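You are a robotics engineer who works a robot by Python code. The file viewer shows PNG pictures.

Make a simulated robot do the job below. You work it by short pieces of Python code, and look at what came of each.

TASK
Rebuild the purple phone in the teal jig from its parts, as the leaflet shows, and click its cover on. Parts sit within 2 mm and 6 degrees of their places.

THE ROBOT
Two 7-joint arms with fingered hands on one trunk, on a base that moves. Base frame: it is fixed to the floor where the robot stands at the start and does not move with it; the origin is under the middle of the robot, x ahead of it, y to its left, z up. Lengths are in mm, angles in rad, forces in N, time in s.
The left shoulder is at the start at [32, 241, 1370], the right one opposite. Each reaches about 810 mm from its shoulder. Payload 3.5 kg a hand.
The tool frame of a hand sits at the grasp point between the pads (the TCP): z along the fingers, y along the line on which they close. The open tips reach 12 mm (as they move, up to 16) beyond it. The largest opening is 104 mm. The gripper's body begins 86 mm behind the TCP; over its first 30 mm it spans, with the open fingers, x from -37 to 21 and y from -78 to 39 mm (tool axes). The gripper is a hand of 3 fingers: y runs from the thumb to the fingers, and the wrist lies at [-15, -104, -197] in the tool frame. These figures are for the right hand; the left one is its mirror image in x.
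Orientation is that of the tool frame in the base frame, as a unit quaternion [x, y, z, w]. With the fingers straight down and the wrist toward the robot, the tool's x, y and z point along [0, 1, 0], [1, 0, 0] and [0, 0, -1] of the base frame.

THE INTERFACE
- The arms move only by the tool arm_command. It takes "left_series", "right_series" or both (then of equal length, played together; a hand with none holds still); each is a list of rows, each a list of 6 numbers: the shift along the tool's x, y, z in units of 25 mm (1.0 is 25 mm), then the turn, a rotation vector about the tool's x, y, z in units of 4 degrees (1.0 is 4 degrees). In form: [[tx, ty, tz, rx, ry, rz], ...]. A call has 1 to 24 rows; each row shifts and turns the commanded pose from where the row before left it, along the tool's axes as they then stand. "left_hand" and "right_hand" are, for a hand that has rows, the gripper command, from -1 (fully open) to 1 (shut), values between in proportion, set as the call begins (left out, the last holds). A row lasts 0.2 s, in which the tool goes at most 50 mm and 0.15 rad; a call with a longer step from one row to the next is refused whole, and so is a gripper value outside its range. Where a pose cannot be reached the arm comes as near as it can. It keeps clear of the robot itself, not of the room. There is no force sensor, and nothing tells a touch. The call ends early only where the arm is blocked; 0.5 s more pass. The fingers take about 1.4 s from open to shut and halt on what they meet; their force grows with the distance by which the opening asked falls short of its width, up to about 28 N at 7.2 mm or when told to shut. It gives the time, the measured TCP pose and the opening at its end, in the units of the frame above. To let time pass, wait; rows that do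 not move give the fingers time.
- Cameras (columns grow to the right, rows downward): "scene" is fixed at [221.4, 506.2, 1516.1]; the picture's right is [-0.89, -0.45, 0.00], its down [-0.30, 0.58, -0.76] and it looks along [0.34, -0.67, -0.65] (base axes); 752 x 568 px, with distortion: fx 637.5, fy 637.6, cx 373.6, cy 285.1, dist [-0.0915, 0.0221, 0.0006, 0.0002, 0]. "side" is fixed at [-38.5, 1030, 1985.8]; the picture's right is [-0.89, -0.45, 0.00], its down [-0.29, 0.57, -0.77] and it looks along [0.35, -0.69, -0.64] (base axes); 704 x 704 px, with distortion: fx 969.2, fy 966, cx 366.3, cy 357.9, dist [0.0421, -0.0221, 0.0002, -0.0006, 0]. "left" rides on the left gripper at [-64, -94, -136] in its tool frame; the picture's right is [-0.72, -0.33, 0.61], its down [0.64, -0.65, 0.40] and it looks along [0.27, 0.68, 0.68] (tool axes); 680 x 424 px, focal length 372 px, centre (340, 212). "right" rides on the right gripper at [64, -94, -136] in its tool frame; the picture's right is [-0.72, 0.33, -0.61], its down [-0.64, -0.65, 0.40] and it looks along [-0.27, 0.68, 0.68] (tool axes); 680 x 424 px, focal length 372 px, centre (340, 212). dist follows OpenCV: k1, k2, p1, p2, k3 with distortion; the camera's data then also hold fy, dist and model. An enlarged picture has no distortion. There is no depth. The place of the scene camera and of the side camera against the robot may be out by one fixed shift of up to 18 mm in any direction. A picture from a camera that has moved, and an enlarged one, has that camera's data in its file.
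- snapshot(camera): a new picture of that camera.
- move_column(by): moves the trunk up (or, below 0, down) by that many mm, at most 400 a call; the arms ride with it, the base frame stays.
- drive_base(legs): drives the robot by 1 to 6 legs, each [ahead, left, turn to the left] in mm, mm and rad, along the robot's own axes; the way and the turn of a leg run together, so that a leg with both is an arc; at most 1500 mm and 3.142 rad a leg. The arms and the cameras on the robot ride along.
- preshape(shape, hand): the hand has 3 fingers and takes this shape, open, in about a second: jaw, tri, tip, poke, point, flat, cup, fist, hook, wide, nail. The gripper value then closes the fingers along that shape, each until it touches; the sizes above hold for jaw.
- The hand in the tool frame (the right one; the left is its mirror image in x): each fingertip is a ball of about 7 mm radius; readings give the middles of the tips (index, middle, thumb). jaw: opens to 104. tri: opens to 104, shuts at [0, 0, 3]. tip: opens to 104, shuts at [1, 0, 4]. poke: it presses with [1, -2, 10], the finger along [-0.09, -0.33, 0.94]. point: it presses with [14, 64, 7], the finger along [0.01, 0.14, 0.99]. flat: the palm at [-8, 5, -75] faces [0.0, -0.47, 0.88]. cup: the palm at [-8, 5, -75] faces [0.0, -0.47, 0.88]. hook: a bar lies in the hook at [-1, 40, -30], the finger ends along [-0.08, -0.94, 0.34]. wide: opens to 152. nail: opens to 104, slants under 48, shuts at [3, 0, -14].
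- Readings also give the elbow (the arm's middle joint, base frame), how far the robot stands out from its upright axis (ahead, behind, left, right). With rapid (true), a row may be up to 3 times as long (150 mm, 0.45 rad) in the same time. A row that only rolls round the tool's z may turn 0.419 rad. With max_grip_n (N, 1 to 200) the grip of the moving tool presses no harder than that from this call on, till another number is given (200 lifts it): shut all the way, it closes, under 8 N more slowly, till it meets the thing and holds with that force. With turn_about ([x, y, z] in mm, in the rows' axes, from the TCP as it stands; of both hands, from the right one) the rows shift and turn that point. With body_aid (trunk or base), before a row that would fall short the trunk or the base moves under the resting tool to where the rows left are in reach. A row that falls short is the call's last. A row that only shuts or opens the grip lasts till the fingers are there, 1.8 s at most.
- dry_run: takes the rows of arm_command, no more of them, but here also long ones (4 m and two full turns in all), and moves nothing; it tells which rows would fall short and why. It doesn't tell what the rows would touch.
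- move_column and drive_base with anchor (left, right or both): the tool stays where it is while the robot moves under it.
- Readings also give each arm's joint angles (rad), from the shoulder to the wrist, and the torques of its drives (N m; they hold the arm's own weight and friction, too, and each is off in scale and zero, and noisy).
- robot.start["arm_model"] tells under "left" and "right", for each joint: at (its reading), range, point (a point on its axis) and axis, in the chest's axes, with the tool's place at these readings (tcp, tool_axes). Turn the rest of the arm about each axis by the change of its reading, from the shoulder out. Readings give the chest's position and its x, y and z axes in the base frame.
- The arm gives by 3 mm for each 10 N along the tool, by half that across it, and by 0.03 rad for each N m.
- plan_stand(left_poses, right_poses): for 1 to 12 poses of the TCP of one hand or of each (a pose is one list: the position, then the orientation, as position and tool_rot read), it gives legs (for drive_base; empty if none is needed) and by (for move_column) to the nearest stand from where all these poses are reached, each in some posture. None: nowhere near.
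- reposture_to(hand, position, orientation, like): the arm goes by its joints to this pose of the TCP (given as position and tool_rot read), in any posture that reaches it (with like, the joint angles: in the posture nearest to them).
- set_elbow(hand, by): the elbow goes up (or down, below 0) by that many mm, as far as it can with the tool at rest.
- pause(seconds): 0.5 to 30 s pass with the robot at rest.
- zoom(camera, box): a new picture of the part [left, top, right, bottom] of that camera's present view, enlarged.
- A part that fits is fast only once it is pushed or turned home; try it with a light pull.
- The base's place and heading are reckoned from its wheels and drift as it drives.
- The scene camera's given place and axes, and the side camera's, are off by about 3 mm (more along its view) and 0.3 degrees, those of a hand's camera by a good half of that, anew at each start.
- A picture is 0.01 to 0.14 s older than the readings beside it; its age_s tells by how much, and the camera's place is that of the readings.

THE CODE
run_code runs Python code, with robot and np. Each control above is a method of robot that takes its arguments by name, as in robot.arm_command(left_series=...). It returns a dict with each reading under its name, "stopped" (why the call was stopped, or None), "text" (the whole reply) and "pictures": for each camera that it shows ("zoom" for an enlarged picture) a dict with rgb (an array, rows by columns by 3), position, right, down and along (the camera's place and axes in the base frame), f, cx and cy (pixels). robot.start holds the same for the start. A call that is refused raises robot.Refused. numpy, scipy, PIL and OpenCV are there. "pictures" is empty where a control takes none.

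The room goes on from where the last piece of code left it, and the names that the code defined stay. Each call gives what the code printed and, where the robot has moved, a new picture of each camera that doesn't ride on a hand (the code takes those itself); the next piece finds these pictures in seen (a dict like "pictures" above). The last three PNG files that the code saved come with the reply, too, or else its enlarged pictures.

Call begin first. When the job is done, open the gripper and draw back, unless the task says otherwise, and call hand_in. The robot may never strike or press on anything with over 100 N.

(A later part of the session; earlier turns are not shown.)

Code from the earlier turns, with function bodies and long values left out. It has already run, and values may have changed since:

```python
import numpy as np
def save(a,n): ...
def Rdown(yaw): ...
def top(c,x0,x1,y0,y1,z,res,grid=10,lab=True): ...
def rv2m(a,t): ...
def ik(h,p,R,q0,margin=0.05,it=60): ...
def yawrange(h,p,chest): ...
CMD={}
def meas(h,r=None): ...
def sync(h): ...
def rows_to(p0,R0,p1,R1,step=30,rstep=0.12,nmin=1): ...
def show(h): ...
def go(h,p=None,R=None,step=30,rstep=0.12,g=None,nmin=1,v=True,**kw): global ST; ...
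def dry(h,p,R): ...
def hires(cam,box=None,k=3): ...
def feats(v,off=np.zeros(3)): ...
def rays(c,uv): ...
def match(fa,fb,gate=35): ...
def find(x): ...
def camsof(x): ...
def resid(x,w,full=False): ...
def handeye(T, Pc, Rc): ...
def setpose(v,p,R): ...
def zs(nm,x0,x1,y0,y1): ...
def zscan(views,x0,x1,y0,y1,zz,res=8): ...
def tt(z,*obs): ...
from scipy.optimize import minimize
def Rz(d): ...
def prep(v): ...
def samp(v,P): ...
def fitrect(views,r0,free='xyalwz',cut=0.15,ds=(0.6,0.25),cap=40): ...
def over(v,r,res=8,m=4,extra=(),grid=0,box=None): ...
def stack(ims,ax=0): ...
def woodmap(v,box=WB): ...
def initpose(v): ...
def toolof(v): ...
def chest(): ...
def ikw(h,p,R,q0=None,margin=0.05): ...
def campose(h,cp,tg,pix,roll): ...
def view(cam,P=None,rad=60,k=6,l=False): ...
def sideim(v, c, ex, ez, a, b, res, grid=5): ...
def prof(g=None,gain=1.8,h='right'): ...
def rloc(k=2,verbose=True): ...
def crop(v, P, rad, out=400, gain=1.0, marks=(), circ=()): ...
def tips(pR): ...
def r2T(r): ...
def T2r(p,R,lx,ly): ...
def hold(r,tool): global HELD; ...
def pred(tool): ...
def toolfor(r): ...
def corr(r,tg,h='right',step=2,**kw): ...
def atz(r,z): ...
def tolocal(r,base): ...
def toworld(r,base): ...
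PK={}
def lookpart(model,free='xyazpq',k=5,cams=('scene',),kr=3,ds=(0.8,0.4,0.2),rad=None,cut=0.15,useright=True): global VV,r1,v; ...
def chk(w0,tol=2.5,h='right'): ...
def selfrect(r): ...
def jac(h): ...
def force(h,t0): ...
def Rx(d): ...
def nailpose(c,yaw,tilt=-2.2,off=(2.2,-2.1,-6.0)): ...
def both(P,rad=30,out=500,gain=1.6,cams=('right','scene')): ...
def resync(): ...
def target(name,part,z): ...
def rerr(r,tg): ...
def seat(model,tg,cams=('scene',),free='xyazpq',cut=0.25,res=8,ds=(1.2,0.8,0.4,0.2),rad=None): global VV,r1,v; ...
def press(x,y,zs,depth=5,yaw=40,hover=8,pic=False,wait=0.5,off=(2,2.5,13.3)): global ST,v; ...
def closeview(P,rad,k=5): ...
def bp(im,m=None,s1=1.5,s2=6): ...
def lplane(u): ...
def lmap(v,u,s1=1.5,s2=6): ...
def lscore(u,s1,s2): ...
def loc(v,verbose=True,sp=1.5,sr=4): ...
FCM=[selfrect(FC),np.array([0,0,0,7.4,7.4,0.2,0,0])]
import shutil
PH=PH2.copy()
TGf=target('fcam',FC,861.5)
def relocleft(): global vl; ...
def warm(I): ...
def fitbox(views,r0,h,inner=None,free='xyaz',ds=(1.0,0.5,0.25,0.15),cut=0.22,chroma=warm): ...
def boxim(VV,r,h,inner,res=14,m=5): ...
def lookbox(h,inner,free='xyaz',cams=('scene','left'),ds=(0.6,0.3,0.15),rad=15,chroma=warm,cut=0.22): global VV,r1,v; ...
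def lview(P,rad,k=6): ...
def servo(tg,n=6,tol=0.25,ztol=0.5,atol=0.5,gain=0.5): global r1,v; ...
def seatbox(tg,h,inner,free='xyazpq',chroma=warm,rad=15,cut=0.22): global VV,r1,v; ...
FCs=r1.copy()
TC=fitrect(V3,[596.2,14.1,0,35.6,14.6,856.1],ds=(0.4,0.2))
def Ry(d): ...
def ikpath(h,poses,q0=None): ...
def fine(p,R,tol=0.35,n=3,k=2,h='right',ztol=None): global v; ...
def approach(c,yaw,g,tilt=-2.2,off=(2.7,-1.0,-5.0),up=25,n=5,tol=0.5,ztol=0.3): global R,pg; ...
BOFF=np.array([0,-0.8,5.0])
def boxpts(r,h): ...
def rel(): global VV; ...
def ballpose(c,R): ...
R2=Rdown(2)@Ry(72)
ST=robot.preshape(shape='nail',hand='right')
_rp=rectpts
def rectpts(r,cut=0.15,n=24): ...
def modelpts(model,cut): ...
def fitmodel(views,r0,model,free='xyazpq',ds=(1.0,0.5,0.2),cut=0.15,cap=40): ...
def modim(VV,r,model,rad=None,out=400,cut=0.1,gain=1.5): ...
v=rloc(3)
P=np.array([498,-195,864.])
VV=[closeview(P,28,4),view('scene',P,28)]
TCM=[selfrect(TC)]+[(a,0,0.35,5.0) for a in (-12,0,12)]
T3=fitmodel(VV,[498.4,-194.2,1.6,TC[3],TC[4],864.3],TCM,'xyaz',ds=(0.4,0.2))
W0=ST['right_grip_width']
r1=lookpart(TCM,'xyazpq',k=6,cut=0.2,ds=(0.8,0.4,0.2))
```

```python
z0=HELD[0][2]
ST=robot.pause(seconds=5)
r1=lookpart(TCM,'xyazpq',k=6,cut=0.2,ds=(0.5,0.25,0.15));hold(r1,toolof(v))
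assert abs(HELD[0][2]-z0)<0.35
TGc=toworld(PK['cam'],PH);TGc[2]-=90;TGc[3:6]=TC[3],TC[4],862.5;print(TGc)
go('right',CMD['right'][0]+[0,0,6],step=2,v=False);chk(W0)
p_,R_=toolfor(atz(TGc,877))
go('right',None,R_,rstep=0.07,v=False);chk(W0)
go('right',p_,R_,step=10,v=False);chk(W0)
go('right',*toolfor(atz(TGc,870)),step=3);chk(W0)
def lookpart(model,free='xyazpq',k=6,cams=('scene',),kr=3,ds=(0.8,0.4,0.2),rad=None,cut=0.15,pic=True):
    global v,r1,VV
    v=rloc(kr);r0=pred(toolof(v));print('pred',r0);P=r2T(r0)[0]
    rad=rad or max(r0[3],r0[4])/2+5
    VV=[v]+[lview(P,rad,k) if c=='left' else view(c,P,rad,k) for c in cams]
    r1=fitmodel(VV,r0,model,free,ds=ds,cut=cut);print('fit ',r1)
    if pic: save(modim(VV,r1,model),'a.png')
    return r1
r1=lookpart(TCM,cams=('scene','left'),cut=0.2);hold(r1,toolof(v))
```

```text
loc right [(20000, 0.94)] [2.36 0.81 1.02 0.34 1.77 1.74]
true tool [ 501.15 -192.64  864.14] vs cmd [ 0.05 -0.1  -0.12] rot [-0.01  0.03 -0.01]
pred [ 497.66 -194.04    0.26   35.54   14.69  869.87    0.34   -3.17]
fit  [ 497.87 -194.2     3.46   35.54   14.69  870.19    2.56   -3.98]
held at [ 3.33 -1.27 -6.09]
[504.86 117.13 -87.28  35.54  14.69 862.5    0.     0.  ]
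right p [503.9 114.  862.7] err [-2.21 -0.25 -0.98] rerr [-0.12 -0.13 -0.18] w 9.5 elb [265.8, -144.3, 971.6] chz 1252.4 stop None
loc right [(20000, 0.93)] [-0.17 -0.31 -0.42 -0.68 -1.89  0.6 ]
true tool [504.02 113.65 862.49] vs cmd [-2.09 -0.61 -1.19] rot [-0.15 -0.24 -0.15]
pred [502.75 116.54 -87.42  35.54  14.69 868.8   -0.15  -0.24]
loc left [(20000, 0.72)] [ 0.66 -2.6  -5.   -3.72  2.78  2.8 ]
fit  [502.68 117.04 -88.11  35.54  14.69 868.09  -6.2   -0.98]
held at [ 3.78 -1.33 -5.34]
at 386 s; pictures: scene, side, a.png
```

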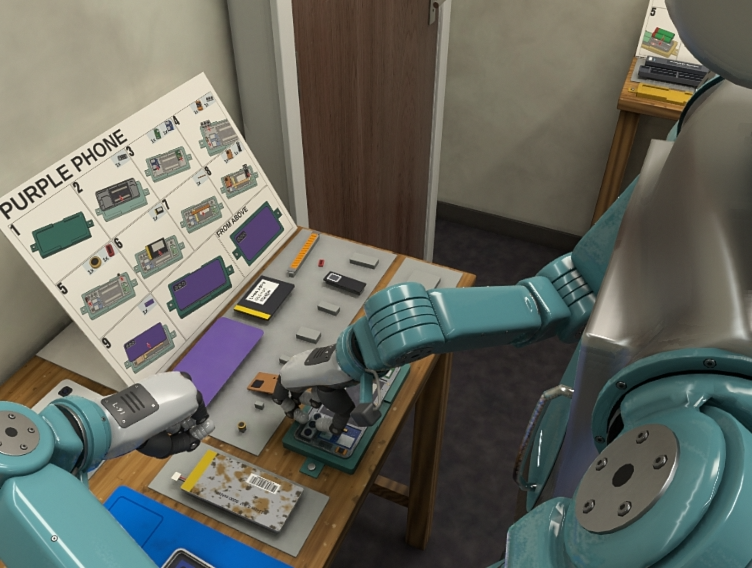

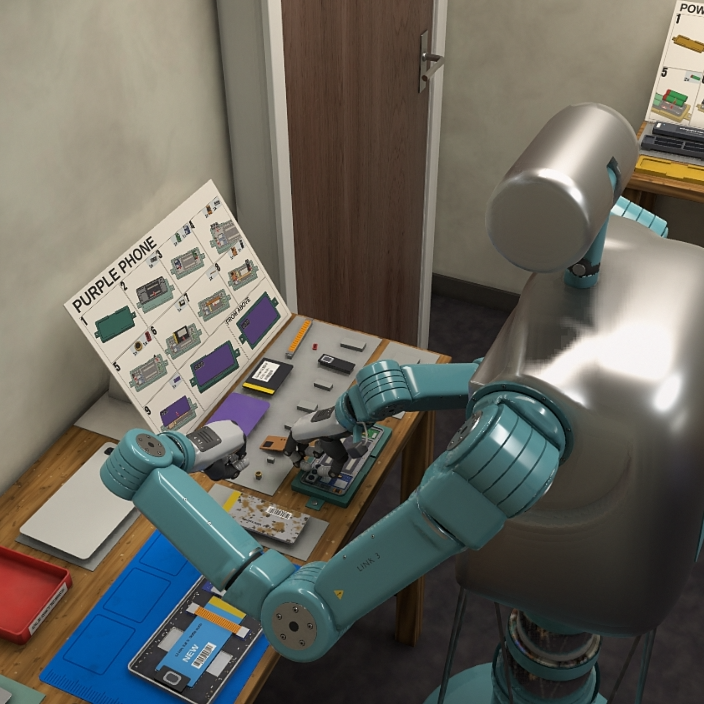

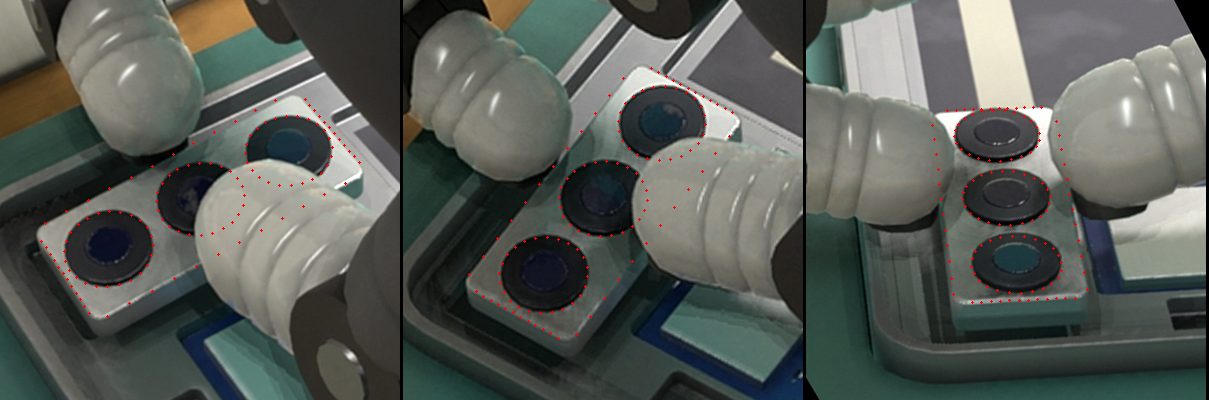

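```python
servo(atz(TGc,866.8),3);chk(W0)
r1=lookpart(TCM,cams=('scene','left'),cut=0.2,ds=(0.5,0.25,0.15));hold(r1,toolof(v))
tg=atz(TGc,865.3);tg[0]-=0.1
ok=servo(tg,8,tol=0.3,ztol=0.6,atol=0.7);chk(W0)
r1=lookpart(TCM,cams=('scene','left'),cut=0.2,ds=(0.5,0.25,0.15));hold(r1,toolof(v));print(ok,TGc)
```

```text
servo [ 2.21  0.1  -1.29] [6.2  1.04 0.86]
servo [ 0.46  0.59 -1.48] [0.02 0.28 0.14]
servo [-0.04 -0.05  0.05] [-0.01  0.27  0.15]
loc right [(20000, 0.95)] [-0.52 -0.87  0.87  0.1  -0.34  0.18]
true tool [506.23 114.46 860.8 ] vs cmd [-1.84 -0.64 -0.71] rot [ 0.16 -0.21 -0.02]
pred [504.93 117.21 -87.42  35.54  14.69 866.74   0.03  -0.27]
loc left [(20000, 0.74)] [ 0.92 -2.46 -5.01 -3.91  4.    2.24]
fit  [505.01 117.17 -87.44  35.54  14.69 866.62  -0.2   -0.47]
held at [ 3.72 -1.25 -5.23]
servo [-0.21 -0.01 -1.36] [0.22 0.47 0.18]
servo [-0.15  0.01 -0.71] [0.4  0.08 0.21]
servo [ 0.2   0.34 -0.39] [0.37 0.07 0.17]
servo [ 0.27  0.42 -0.39] [0.37 0.06 0.16]
servo [ 0.27  0.41 -0.4 ] [0.39 0.06 0.16]
servo [-0.08 -0.72 -0.03] [0.39 0.08 0.19]
servo [-0.12 -0.72  0.07] [-0.12 -0.13  0.14]
servo [ 0.54 -0.11  0.27] [-0.12 -0.04 -0.4 ]
loc right [(20000, 0.92)] [-0.12 -0.52  0.09  2.99  1.09 -1.61]
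true tool [505.46 114.57 859.18] vs cmd [-2.7  -0.47 -0.47] rot [0.01 0.09 0.27]
pred [504.26 117.24 -86.86  35.54  14.69 865.02   0.13   0.04]
loc left [(20000, 0.74)] [ 1.1  -2.6  -4.71 -2.03  3.9   1.9 ]
fit  [503.58 117.35 -86.67  35.54  14.69 865.51   0.87  -4.04]
held at [ 3.93 -1.93 -5.66]
False [504.86 117.13 -87.28  35.54  14.69 862.5    0.     0.  ]
at 391 s; pictures: scene, side, a.png
```

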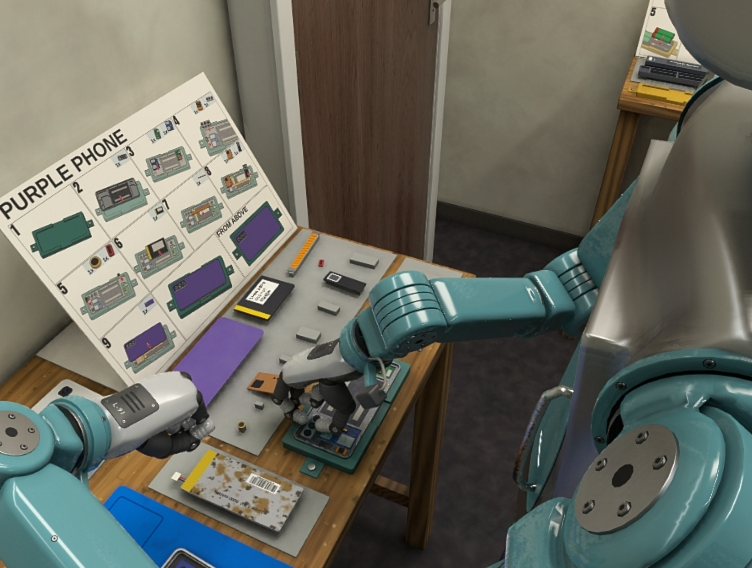

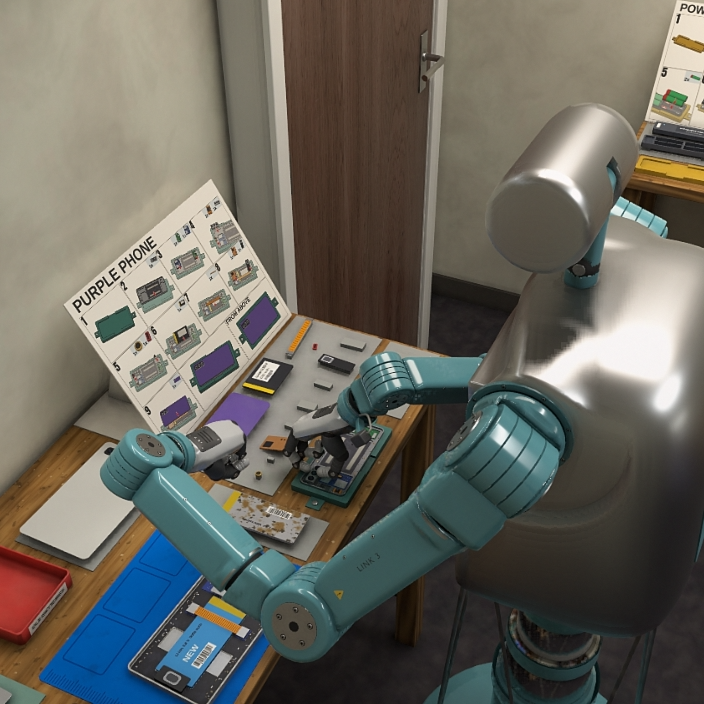

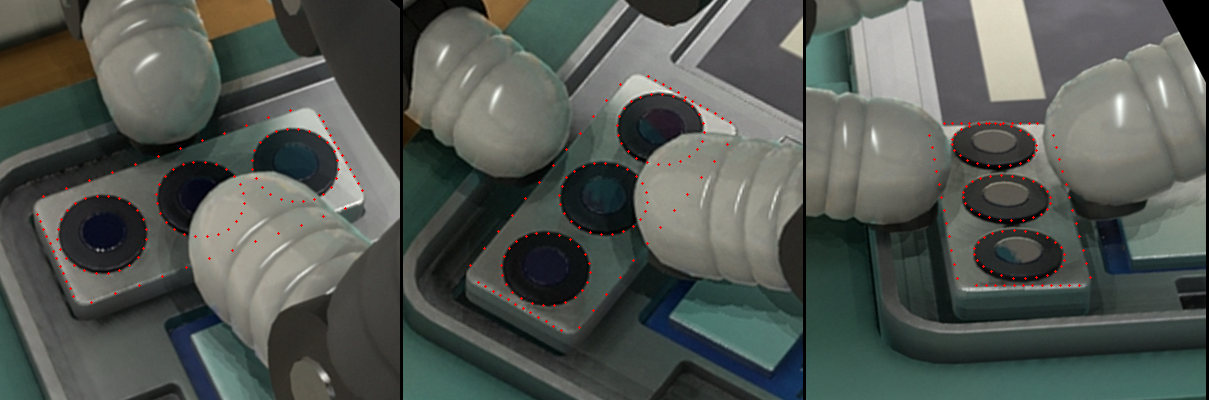

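```python
go('right',CMD['right'][0]+[0.8,-0.1,0.9],step=2,v=False)
for i in range(7):
    r1=lookpart(TCM,cams=('scene',),cut=0.2,ds=(0.6,0.3,0.15),kr=3);hold(r1,toolof(v))
    p,R_=r2T(r1);b=p-R_[:,2]*3;e=np.array([TGc[0]-0.1,TGc[1],862.8])-b;a=TGc[2]-r1[2];print('  err',e,a)
    if np.abs(e[:2]).max()<0.3 and abs(a)<0.8: break
    e=np.sign(e)*np.maximum(np.abs(e)*0.55,np.abs(e)-0.45);dR=Rz(a*0.6)
    go('right',p+e+dR@(CMD['right'][0]-p),dR@CMD['right'][1],step=2,v=False);chk(W0)
```

```text
loc right [(20000, 0.92)] [-1.07 -0.09  0.03  1.71  0.17 -1.98]
true tool [505.83 114.68 859.85] vs cmd [-3.12 -0.27 -0.69] rot [-0.07  0.2   0.26]
pred [503.97 117.46 -86.67  35.54  14.69 866.18   0.79  -3.93]
fit  [504.17 117.4  -86.96  35.54  14.69 865.84   0.34  -2.76]
held at [ 3.81 -1.72 -5.34]
  err [ 0.45 -0.29 -0.04] -0.31619403292539516
loc right [(20000, 0.94)] [-0.79 -0.95  1.49  1.79 -0.34 -1.45]
true tool [506.41 114.07 860.06] vs cmd [-2.78 -0.69 -0.46] rot [ 0.18 -0.19 -0.04]
pred [504.73 116.79 -87.46  35.54  14.69 866.04   0.57  -3.15]
fit  [505.06 116.99 -91.31  35.54  14.69 866.12   0.25  -1.  ]
held at [ 4.01 -1.4  -5.39]
  err [-0.35  0.12 -0.32] 4.028959507209265
loc right [(20000, 0.95)] [ 0.28 -0.84  0.67  0.91 -1.32 -1.56]
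true tool [506.13 114.85 860.17] vs cmd [-2.97 -0.16 -0.17] rot [ 0.08 -0.08  0.15]
pred [504.65 117.71 -88.69  35.54  14.69 866.23   0.19  -0.88]
fit  [504.71 117.68 -88.7   35.54  14.69 866.16   0.08  -0.97]
held at [ 3.96 -1.34 -5.33]
  err [ 0.   -0.56 -0.36] 1.426117369585171
loc right [(20000, 0.95)] [ 0.64 -0.83  0.9   1.26  1.09 -2.14]
true tool [506.11 114.75 859.95] vs cmd [-3.03 -0.02 -0.19] rot [ 0.04 -0.07 -0.18]
pred [504.66 117.57 -88.17  35.54  14.69 865.94   0.05  -0.96]
fit  [504.7  117.56 -88.09  35.54  14.69 865.89   0.08  -0.88]
held at [ 3.94 -1.31 -5.28]
  err [ 0.02 -0.44 -0.09] 0.813517571180526
loc right [(20000, 0.95)] [-0.6  -0.02  0.58 -0.85 -0.46 -1.63]
true tool [506.72 113.6  859.85] vs cmd [-2.45 -0.96 -0.25] rot [-0.   -0.12 -0.15]
pred [505.27 116.41 -87.57  35.54  14.69 865.78   0.05  -0.93]
fit  [505.23 116.42 -87.6   35.54  14.69 865.87   0.13  -1.01]
held at [ 3.97 -1.35 -5.36]
  err [-0.52  0.71 -0.07] 0.3279799040136169
loc right [(20000, 0.93)] [ 0.54 -0.07 -0.15  1.   -0.83 -1.51]
true tool [506.32 114.43 860.09] vs cmd [-2.57 -0.54  0.04] rot [ 0.03 -0.11  0.16]
pred [504.81 117.23 -87.11  35.54  14.69 866.11   0.16  -0.99]
fit  [504.89 117.21 -87.16  35.54  14.69 865.97  -0.02  -1.09]
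held at [ 3.92 -1.27 -5.23]
  err [-0.18 -0.08 -0.17] -0.11508220614112474
at 395 s; pictures: scene, side, a.png
```

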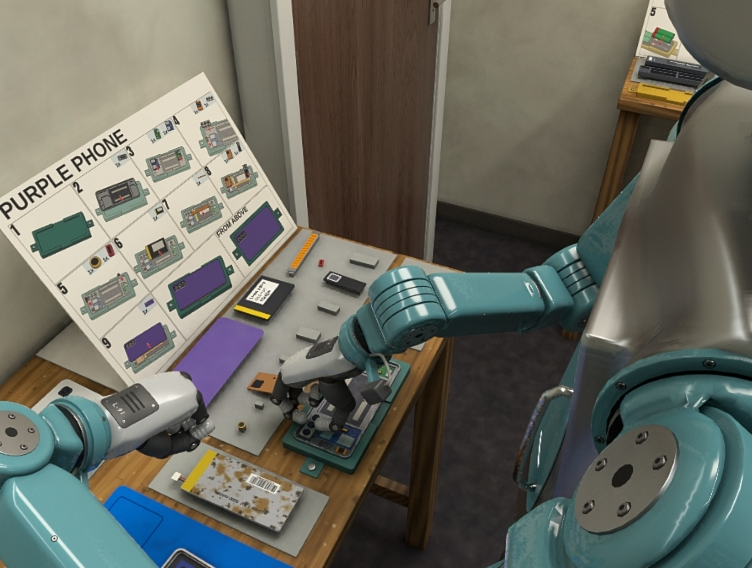

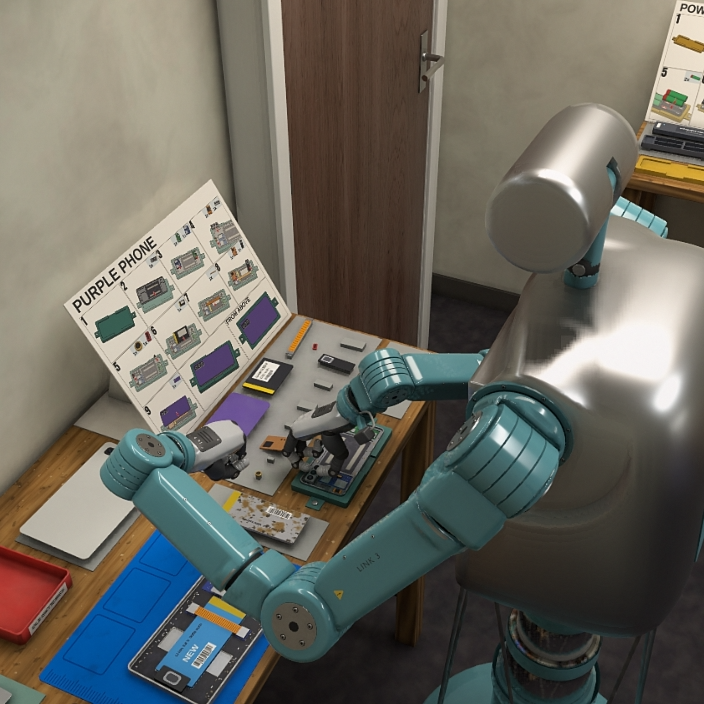

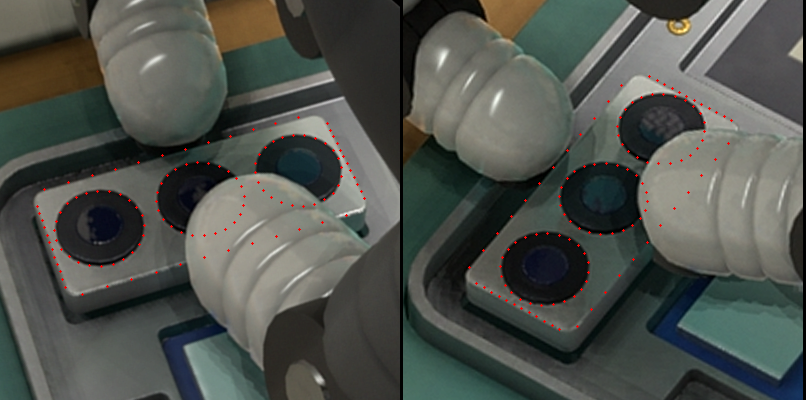

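```python
go('right',g=0.68,nmin=3)
go('right',CMD['right'][0]+[0,0,24],step=4)
def seat(model,tg,cams=('scene','left'),free='xyazpq',cut=0.25,ds=(1.2,0.8,0.4,0.2),rad=None):
    global v,VV,r1
    v=rloc(3,False);resync();P=r2T(tg)[0];rad=rad or max(tg[3],tg[4])/2+8
    VV=[v]+[lview(P,rad) if c=='left' else view(c,P,rad) for c in cams]
    r1=fitmodel(VV,tg,model,free,ds=ds,cut=cut);print('seat',r1,'\n  tg',tg)
    save(modim(VV,r1,model,rad),'a.png')
seat(TCM,TGc,cut=0.2,ds=(0.8,0.4,0.2))
```

```text
right p [505.6 114.5 860.2] err [-3.29 -0.47  0.14] rerr [-0.03 -0.06  0.24] w 16.7 elb [261.4, -165.6, 967.5] chz 1251.9 stop None
right p [507.6 114.4 883.5] err [-1.29 -0.57 -0.56] rerr [ 0.13 -0.05  0.24] w 16.7 elb [268.5, -163.6, 973.6] chz 1251.9 stop None
loc left [(20000, 0.78)] [ 0.54 -2.77 -4.67 -1.4   2.25  2.74]
seat [505.11 117.45 -87.53  35.54  14.69 862.45  -0.75  -0.8 ] 
  tg [504.86 117.13 -87.28  35.54  14.69 862.5    0.     0.  ]
at 398 s; pictures: scene, side, a.png
```

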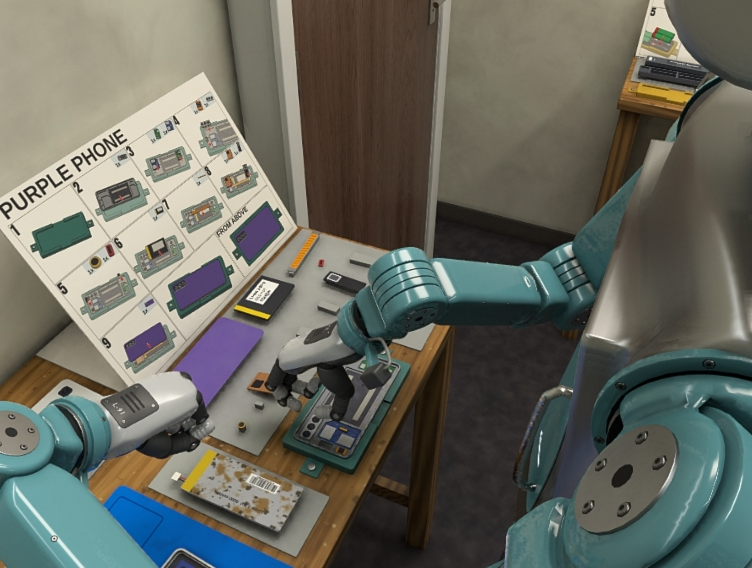

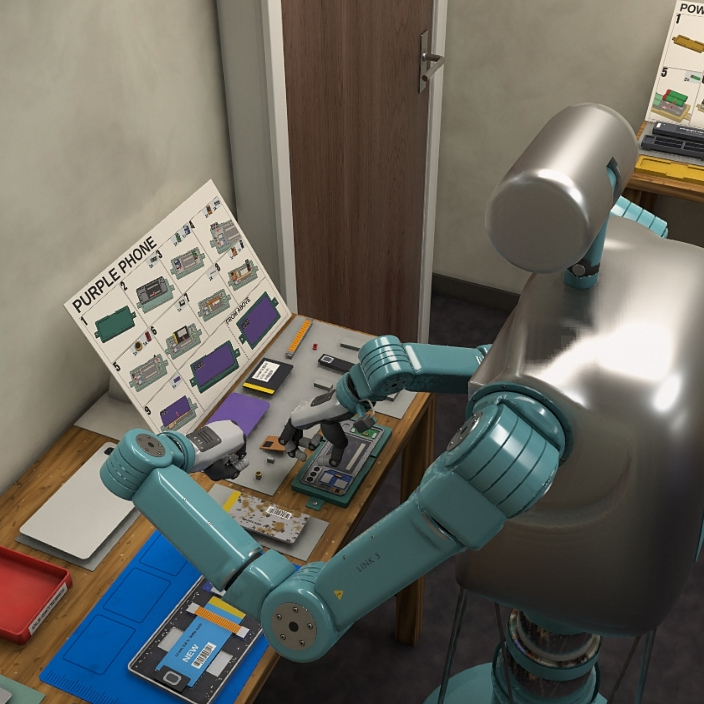

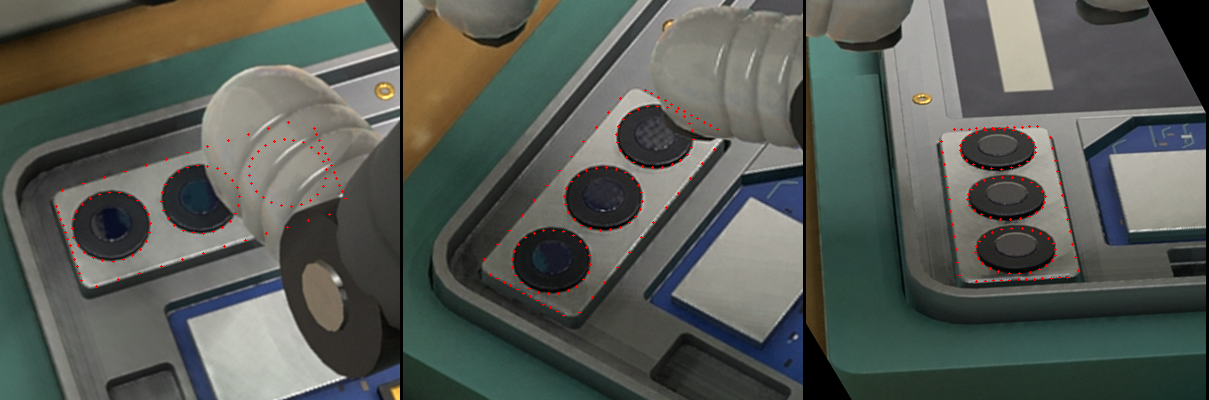

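```python
TCs=r1.copy()
go('right',CMD['right'][0]+[0,0,25],Rdown(40),step=10,v=False)
ST=robot.preshape(shape='poke',hand='right')
press(TCs[0],TCs[1],863.3,5)
press(FCs[0]+0.5,FCs[1],862.5,5)
go('right',[540,70,905],Rdown(60),step=20,v=False)
seat(TCM,TGc,cut=0.2,ds=(0.6,0.3,0.15));TCs=r1.copy()
w_=[closeview(r2T(TGf)[0],15,6),view('scene',r2T(TGf)[0],15)]
FCs=fitbox(w_,TGf,0.3,FCM[1],'xyaz',(0.4,0.2));print(FCs,TGf)
P=np.array([583,154,862.]);c1=closeview(P,15,6);c3=view('scene',P,15);c4=lview(P,15)
save(stack([top(w_,573,593,144,164,863,18,5) for w_ in (c1,c3,c4)],1),'b.png')
save(stack([crop(w_,P,14,360,1.5) for w_ in (c1,c3,c4)],1),'c.png')
```

```text
press at 505.1105188569816 117.45446936724919 tool-contact [ 0.24  0.18 -0.75] F [ 0.29 -0.08  7.04] [1.7, -0.3, 2.6]
press at 456.06099307878816 129.99324888966373 tool-contact [-0.26  1.64 -0.72] F [-0.32  0.49  7.25] [2.0, -1.9, 1.1]
loc left [(20000, 0.81)] [-0.52 -2.72 -5.43 -3.65 -0.29  5.37]
seat [505.25 116.99 -87.26  35.54  14.69 862.46  -0.35  -0.42] 
  tg [504.86 117.13 -87.28  35.54  14.69 862.5    0.     0.  ]
[456.14 129.66   3.92  12.8    7.9  861.21   0.     0.  ] [455.79 129.65   2.72  12.8    7.9  861.5    0.     0.  ]
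at 415 s; pictures: scene, side, a.png, b.png, c.png
```

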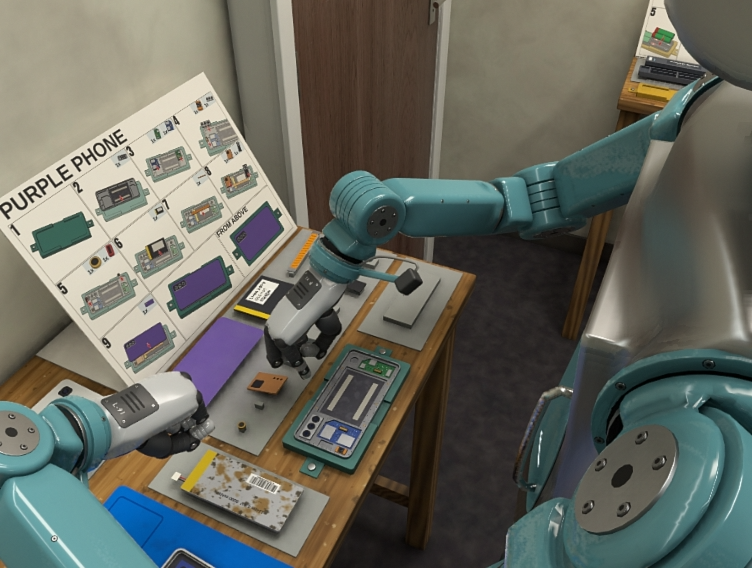

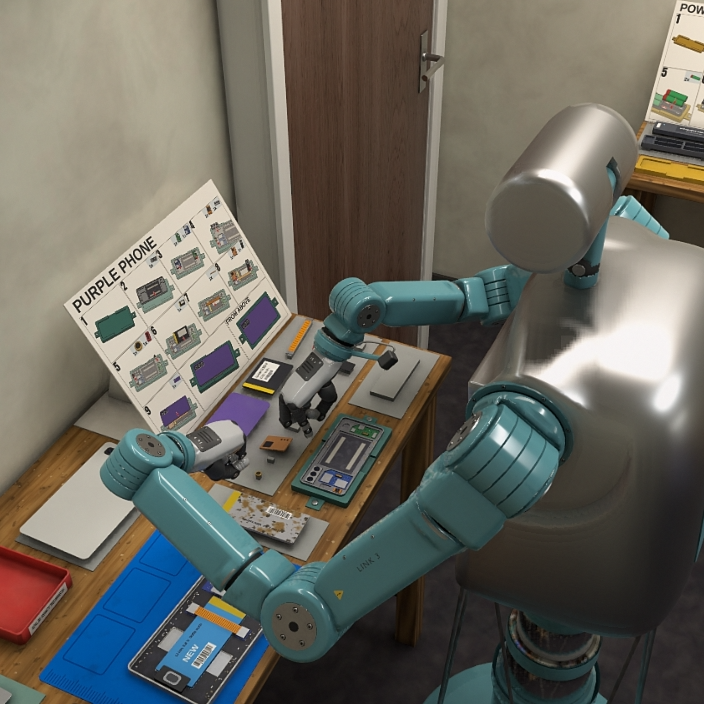

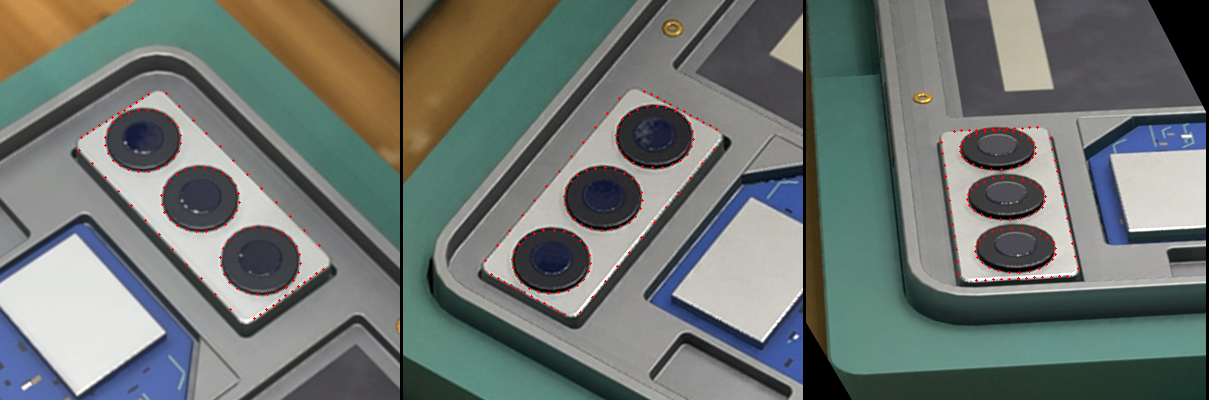

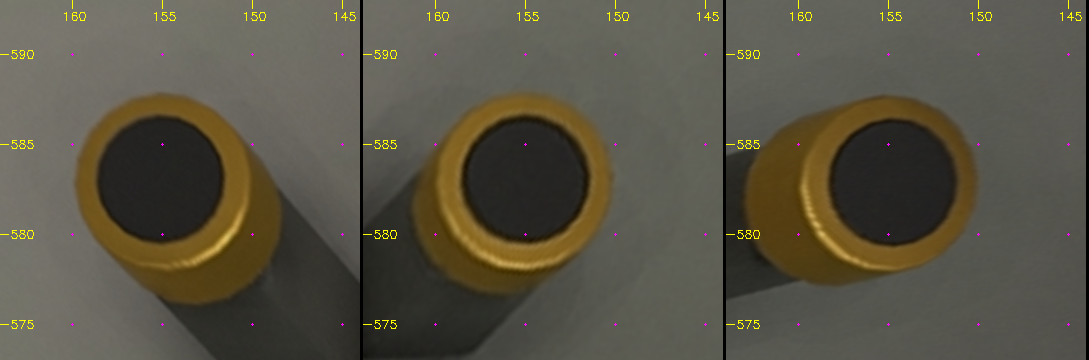

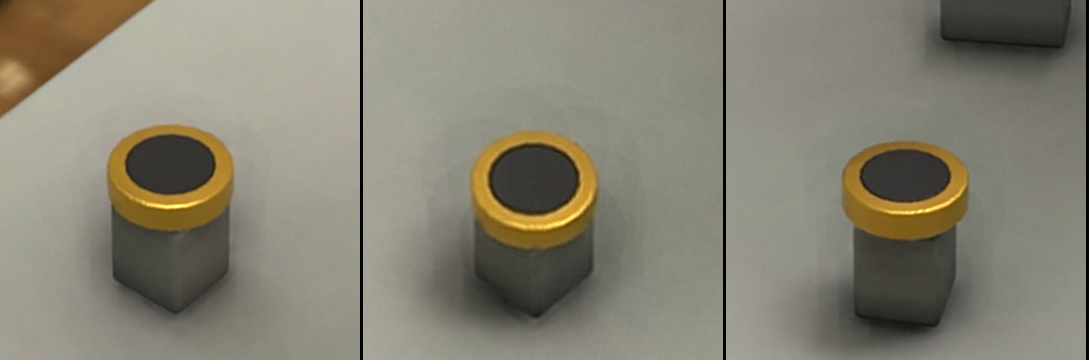

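```python
go('left',CMD['left'][0]+[0,45,20])
MM=[(0,0,0.05,3.5),(0,0,-0.2,4.9)]
MO=fitmodel([c1,c3,c4],[583,155,0,9.8,9.8,863],[MM[0]],'xyz',ds=(0.3,0.15));print(MO)
ST=robot.preshape(shape='nail',hand='right');go('right',g=0.76,nmin=6,v=False)
approach([MO[0],MO[1],860.9],45,0.76,off=(3.0,-1.2,-5.0),up=30,n=7,tol=0.4)
hold(MO,toolof(v))
both(r2T(MO)[0],18,400,cams=('right','scene'));shutil.copy('a.png','b.png')
go('right',g=1,nmin=2,max_grip_n=4);print(ST['right_fingertips']);W0=ST['right_grip_width']
v=rloc(2);both(r2T(MO)[0],18,400,cams=('right','scene'))
```

```text
left p [576.1 286.3 981.3] err [-0.47  1.11 -2.65] rerr [-0.03  0.09 -0.01] w 96.3 elb [320.0, 466.9, 1043.0] chz 1251.7 stop None
[582.9  155.01   0.     9.8    9.8  863.11   0.     0.  ]
fine err [-0.57  1.47 -0.49] [-0.03  0.27 -0.04]
fine err [-0.11  0.83 -0.54] [-0.04  0.3  -0.03]
fine err [ 0.51  0.06 -2.26] [-0.03  0.31 -0.03]
fine err [ 0.4   0.38 -0.03] [-0.04  0.29 -0.  ]
fine err [0.49 0.3  0.06] [-0.04  0.3  -0.01]
fine err [-0.25 -0.11  0.09] [-0.02  0.26 -0.02]
right p [586.7 154.3 855.7] err [ 0.24 -1.04  0.06] rerr [ 0.06 -0.24  0.08] w 13.2 elb [345.9, -153.1, 1020.9] chz 1251.7 stop None
[[2.2, 12.8, -13.6], [-9.2, -3.6, -46.4], [2.6, -14.4, -15.4]]
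held at [ 3.08 -1.34 -7.32]
right p [586.7 154.3 856.2] err [ 0.24 -1.04  0.56] rerr [ 0.06 -0.24  0.08] w 4.6 elb [345.9, -153.1, 1020.9] chz 1251.7 stop None
[[4.2, 7.5, -13.6], [-9.3, -4.4, -53.4], [1.8, -12.0, -15.0]]
loc right [(20000, 0.96)] [-0.51 -0.19  0.03  0.03 -0.38 -0.64]
true tool [586.25 154.04 856.27] vs cmd [-0.21 -1.3   0.63] rot [ 0.06 -0.26  0.04]
at 427 s; pictures: scene, side, b.png, a.png
```

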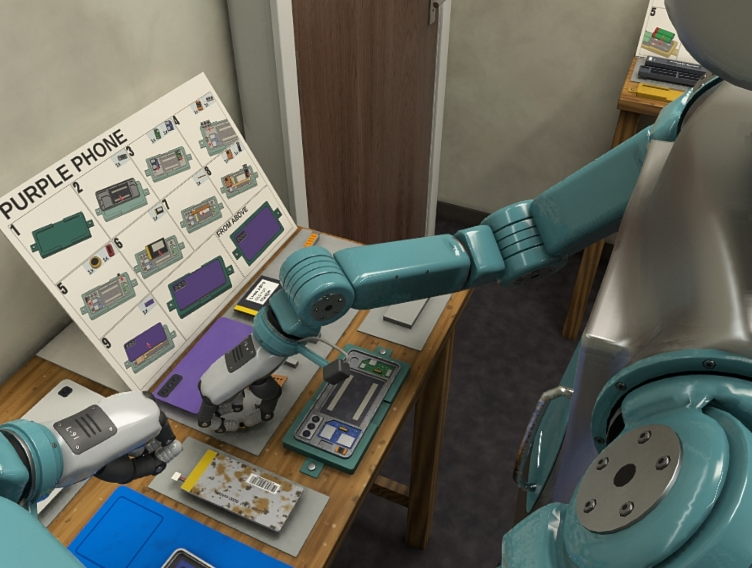

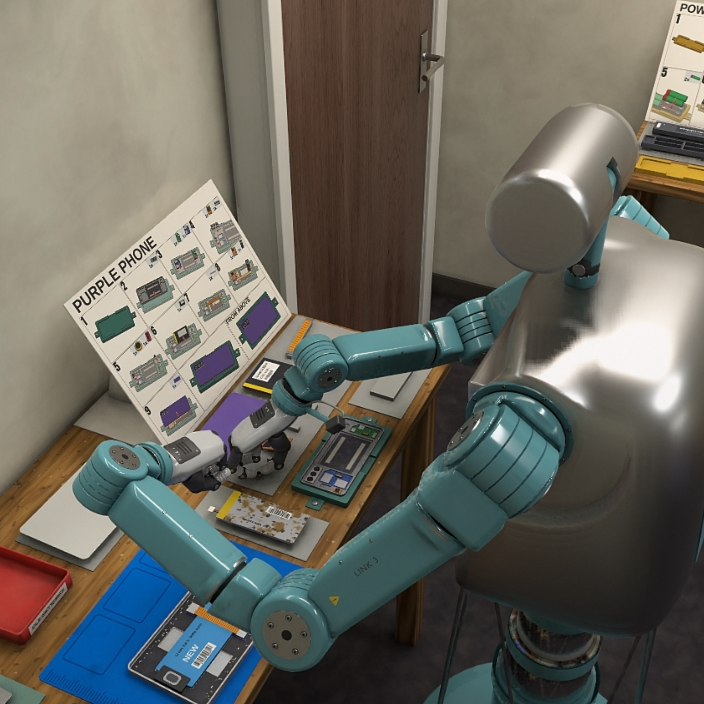

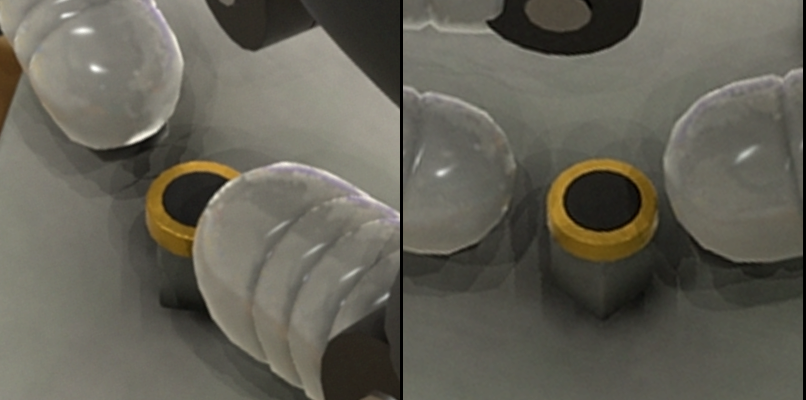

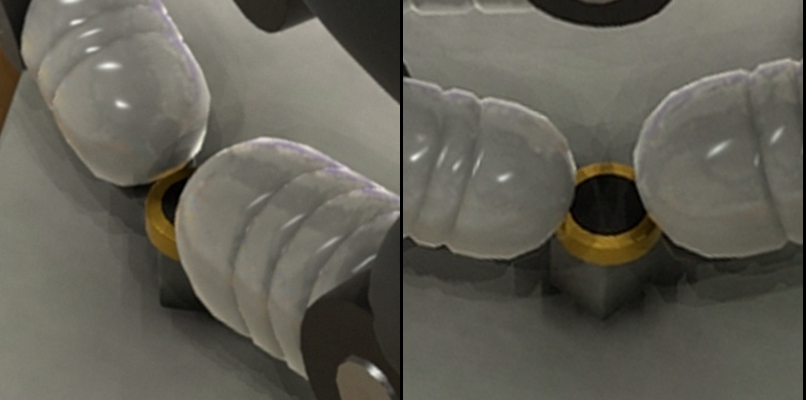

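```python
def fitdisc(views,r0,ds=(0.6,0.3,0.15),free='xyz'):
    r=np.array(r0,float);idx=['xyalwzpq'.index(k) for k in free];p,R=r2T(r)
    t=np.linspace(0,2*np.pi,72,endpoint=False);N0=np.c_[np.cos(t),np.sin(t),0*t];E=[]
    for w_ in views:
        P=N0*4.85;near=(N0@R.T)@(w_['position']-p)>0;P[:,2]=np.where(near,-2.6,-0.2)
        E.append((np.r_[P,N0*3.5],np.r_[N0,-N0]))
    for d in ds:
        def f(u):
            rr=r.copy();rr[idx]+=u;p,R=r2T(rr);s=0
            for w_,(P,N) in zip(views,E):
                C=np.nan_to_num(warm(samp(w_,(P[None]+np.array([-d,-d/2,d/2,d])[:,None,None]*N[None])@R.T+p)));s+=(C[0]+C[1]-C[2]-C[3]).mean()
            return -s
        r[idx]+=minimize(f,np.zeros(len(idx)),method='Nelder-Mead',options=dict(initial_simplex=np.vstack([np.zeros(len(idx)),np.eye(len(idx))*d]),xatol=0.01,fatol=1e-5)).x
    return r
def lookdisc(cams=('scene',),r0=None):
    global v,r1,VV
    v=rloc(2,False);r0=pred(toolof(v)) if r0 is None else r0;P=r2T(r0)[0];print('pred',r0)
    VV=[closeview(P,15,5)]+[lview(P,15) if c=='left' else view(c,P,15) for c in cams]
    r1=fitdisc(VV,r0);print('fit ',r1);save(modim(VV,r1,MM+[(0,0,-2.7,4.9)],14),'a.png')
go('right',CMD['right'][0]+[0,0,6],step=2);chk(4.6,2)
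lookdisc();hold(r1,toolof(v));resync();shutil.copy('a.png','b.png')
assert r1[5]>866
TGm=toworld(PK['motor'],PH);TGm[3:6]=9.8,9.8,861.2;TGm[2]=47.7;print(TGm)
go('right',CMD['right'][0]+[0,0,10],step=3,v=False);chk(4.6,2)
go('right',*toolfor(np.r_[545,100,30,9.8,9.8,879,0,0]),step=10,v=False);chk(4.6,2)
go('right',*toolfor(atz(TGm,879)),step=10,v=False);chk(4.6,2)
go('right',*toolfor(atz(TGm,869)),step=3);chk(4.6,2)
lookdisc();hold(r1,toolof(v))
```

```text
right p [586.6 153.8 861.8] err [ 0.14 -1.54  0.16] rerr [ 0.06 -0.24  0.08] w 4.5 elb [347.4, -155.2, 1018.2] chz 1251.7 stop None
pred [582.54 154.83   0.01   9.8    9.8  869.04   0.02   0.02]
fit  [582.14 154.56   0.01   9.8    9.8  868.49   0.02   0.02]
held at [ 3.17 -1.83 -6.79]
[511.61  -5.48  47.7    9.8    9.8  861.2    0.     0.  ]
right p [514.7  -2.3 862.4] err [0.   0.92 0.1 ] rerr [ 0.    0.13 -0.43] w 3.4 elb [325.8, -299.9, 1054.0] chz 1251.9 stop None
pred [512.77  -4.11  47.39   9.8    9.8  869.49   0.02   0.26]
fit  [512.43  -4.11  47.39   9.8    9.8  868.91   0.02   0.26]
held at [ 3.51 -1.84 -6.22]
at 435 s; pictures: scene, side, b.png, a.png
```

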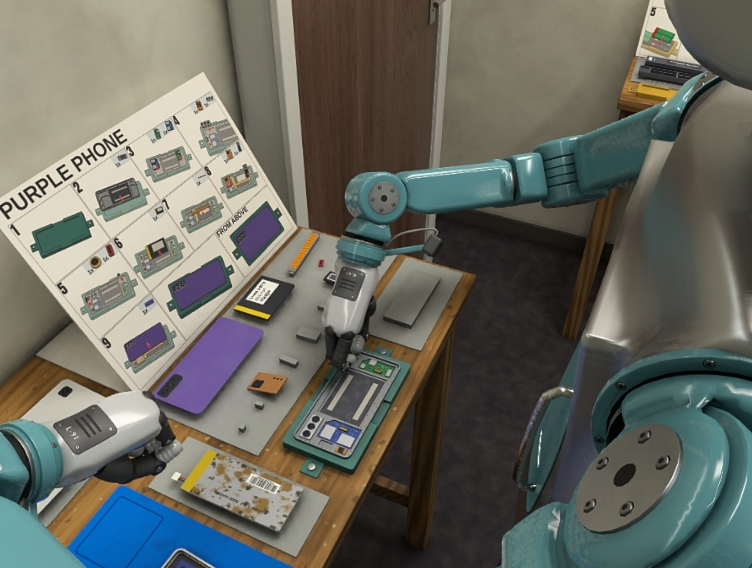

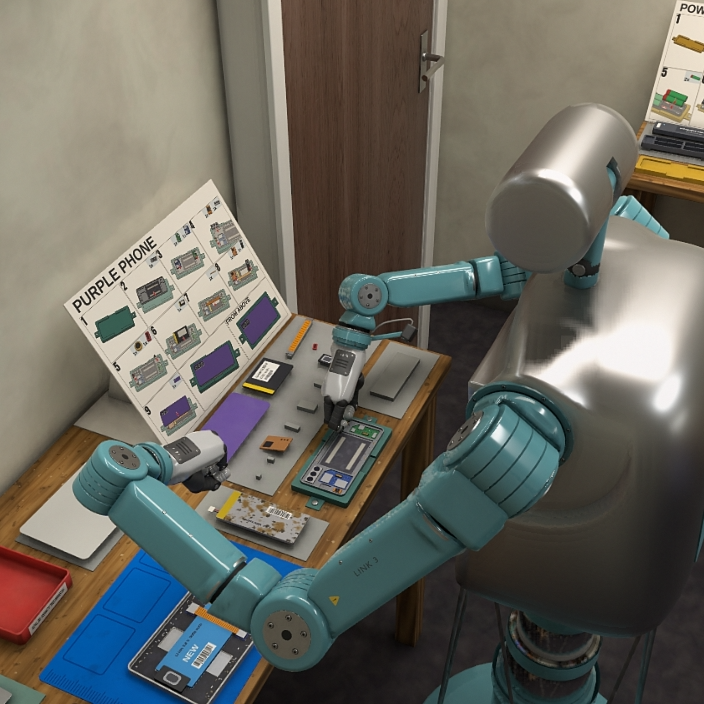

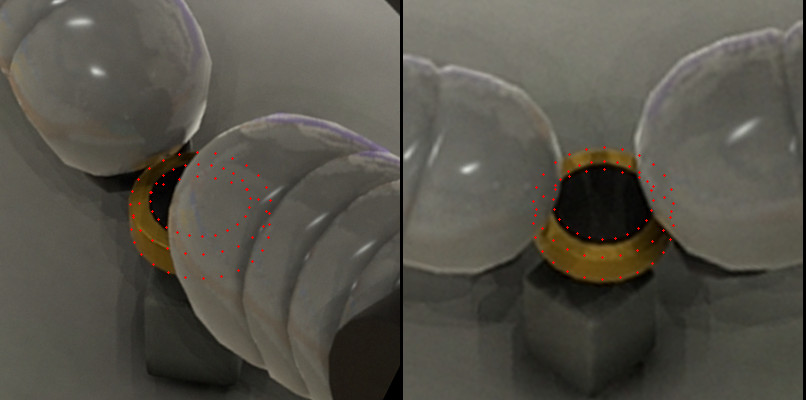

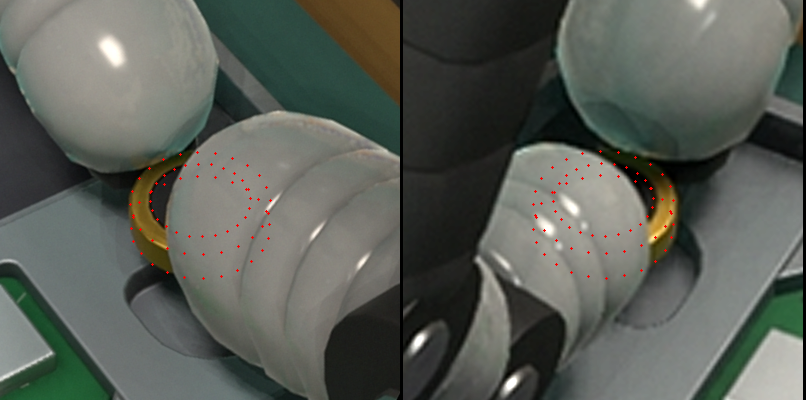

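```python
servo(atz(TGm,866),3,atol=3);chk(4,2)
lookdisc();hold(r1,toolof(v))
tg=atz(TGm,864.1)
ok=servo(tg,10,tol=0.27,ztol=0.5,atol=3);chk(4,2)
lookdisc();print(ok,TGm,ST['right_fingertips'])
```

```text
servo [-0.83 -1.36 -2.9 ] [-0.02 -0.27  0.31]
servo [ 0.25 -1.08 -0.72] [-0.03 -0.24  0.31]
servo [-0.27  0.06  0.28] [-0.01 -0.26  0.32]
pred [511.88  -5.56  47.38   9.8    9.8  865.71   0.01   0.27]
fit  [511.83  -5.63  47.38   9.8    9.8  865.79   0.01   0.27]
held at [ 3.57 -1.91 -6.3 ]
servo [-0.23  0.16 -1.7 ] [-0.01 -0.28  0.32]
servo [-0.26 -0.04 -1.02] [-0.03 -0.31  0.3 ]
servo [-0.21 -0.09 -0.99] [ 0.   -0.33  0.3 ]
servo [-0.25 -0.06 -0.92] [ 0.02 -0.31  0.3 ]
servo [-0.47  0.17 -0.56] [ 0.01 -0.27  0.28]
servo [-0.54  0.24 -0.48] [ 0.02 -0.28  0.29]
servo [-0.01  0.26 -0.43] [ 0.03 -0.27  0.3 ]
pred [511.63  -5.73  47.4    9.8    9.8  864.51  -0.03   0.29]
fit  [511.68  -5.59  47.4    9.8    9.8  864.84  -0.03   0.29]
True [511.61  -5.48  47.7    9.8    9.8  861.2    0.     0.  ] [[3.5, 8.7, -12.4], [-9.0, -2.8, -55.5], [2.4, -12.0, -15.0]]
at 438 s; pictures: scene, side, a.png
```

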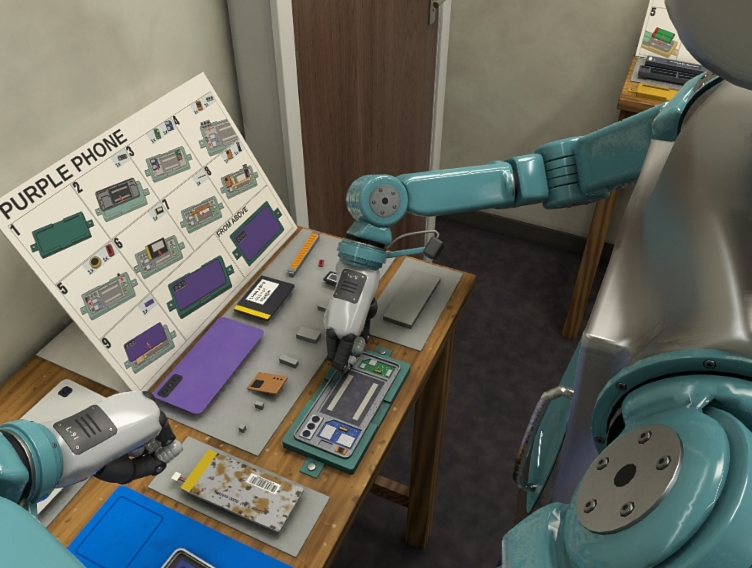

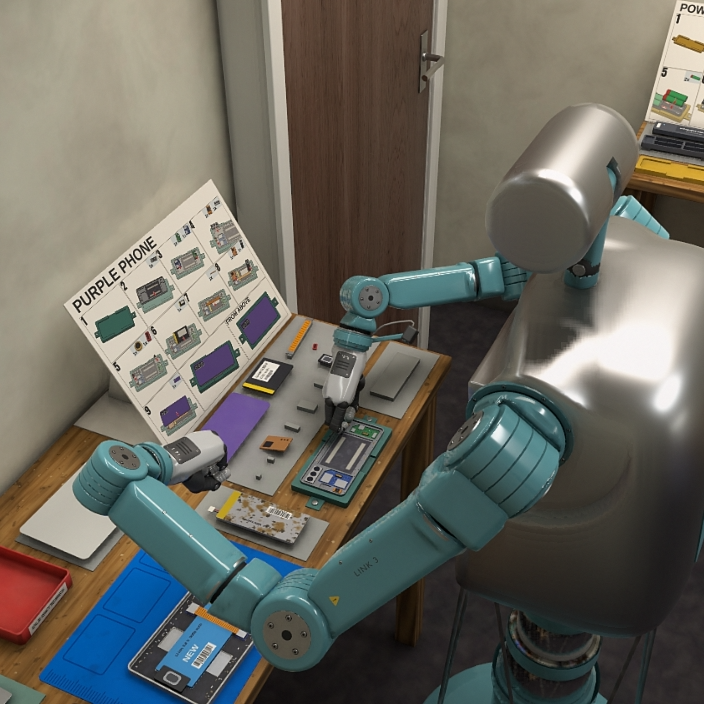

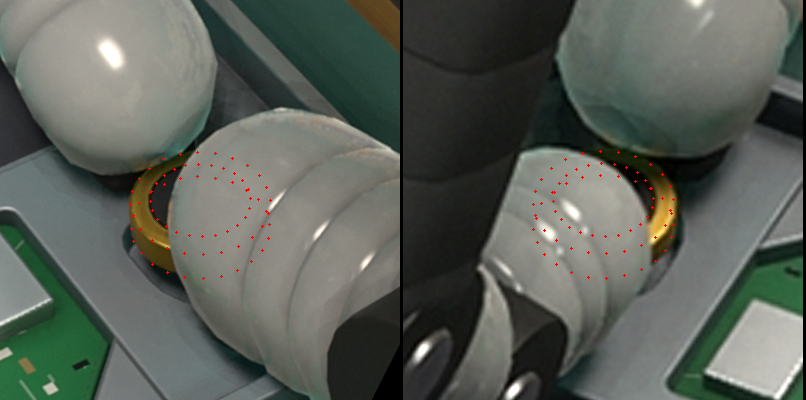

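```python
go('right',g=0.83,nmin=3)
go('right',CMD['right'][0]+[0,0,16],step=3)
go('right',CMD['right'][0]+[30,-15,20],step=10,v=False)
lookdisc(('scene','left'),TGm);resync()
```

```text
right p [514.6  -4.3 856.4] err [1.19 0.27 0.27] rerr [ 0.02  0.   -0.31] w 9.5 elb [325.4, -300.4, 1052.9] chz 1252.0 stop None
right p [516.   -5.5 873.1] err [ 2.59 -0.93  0.97] rerr [ 0.02  0.   -0.42] w 9.9 elb [327.2, -301.7, 1055.8] chz 1251.9 stop None
pred [511.61  -5.48  47.7    9.8    9.8  861.2    0.     0.  ]
loc left [(20000, 0.82)] [-0.28 -3.02 -2.51 -1.44 -0.45  4.34]
fit  [512.39  -6.09  47.7    9.8    9.8  861.39   0.     0.  ]
at 442 s; pictures: scene, side, a.png
```

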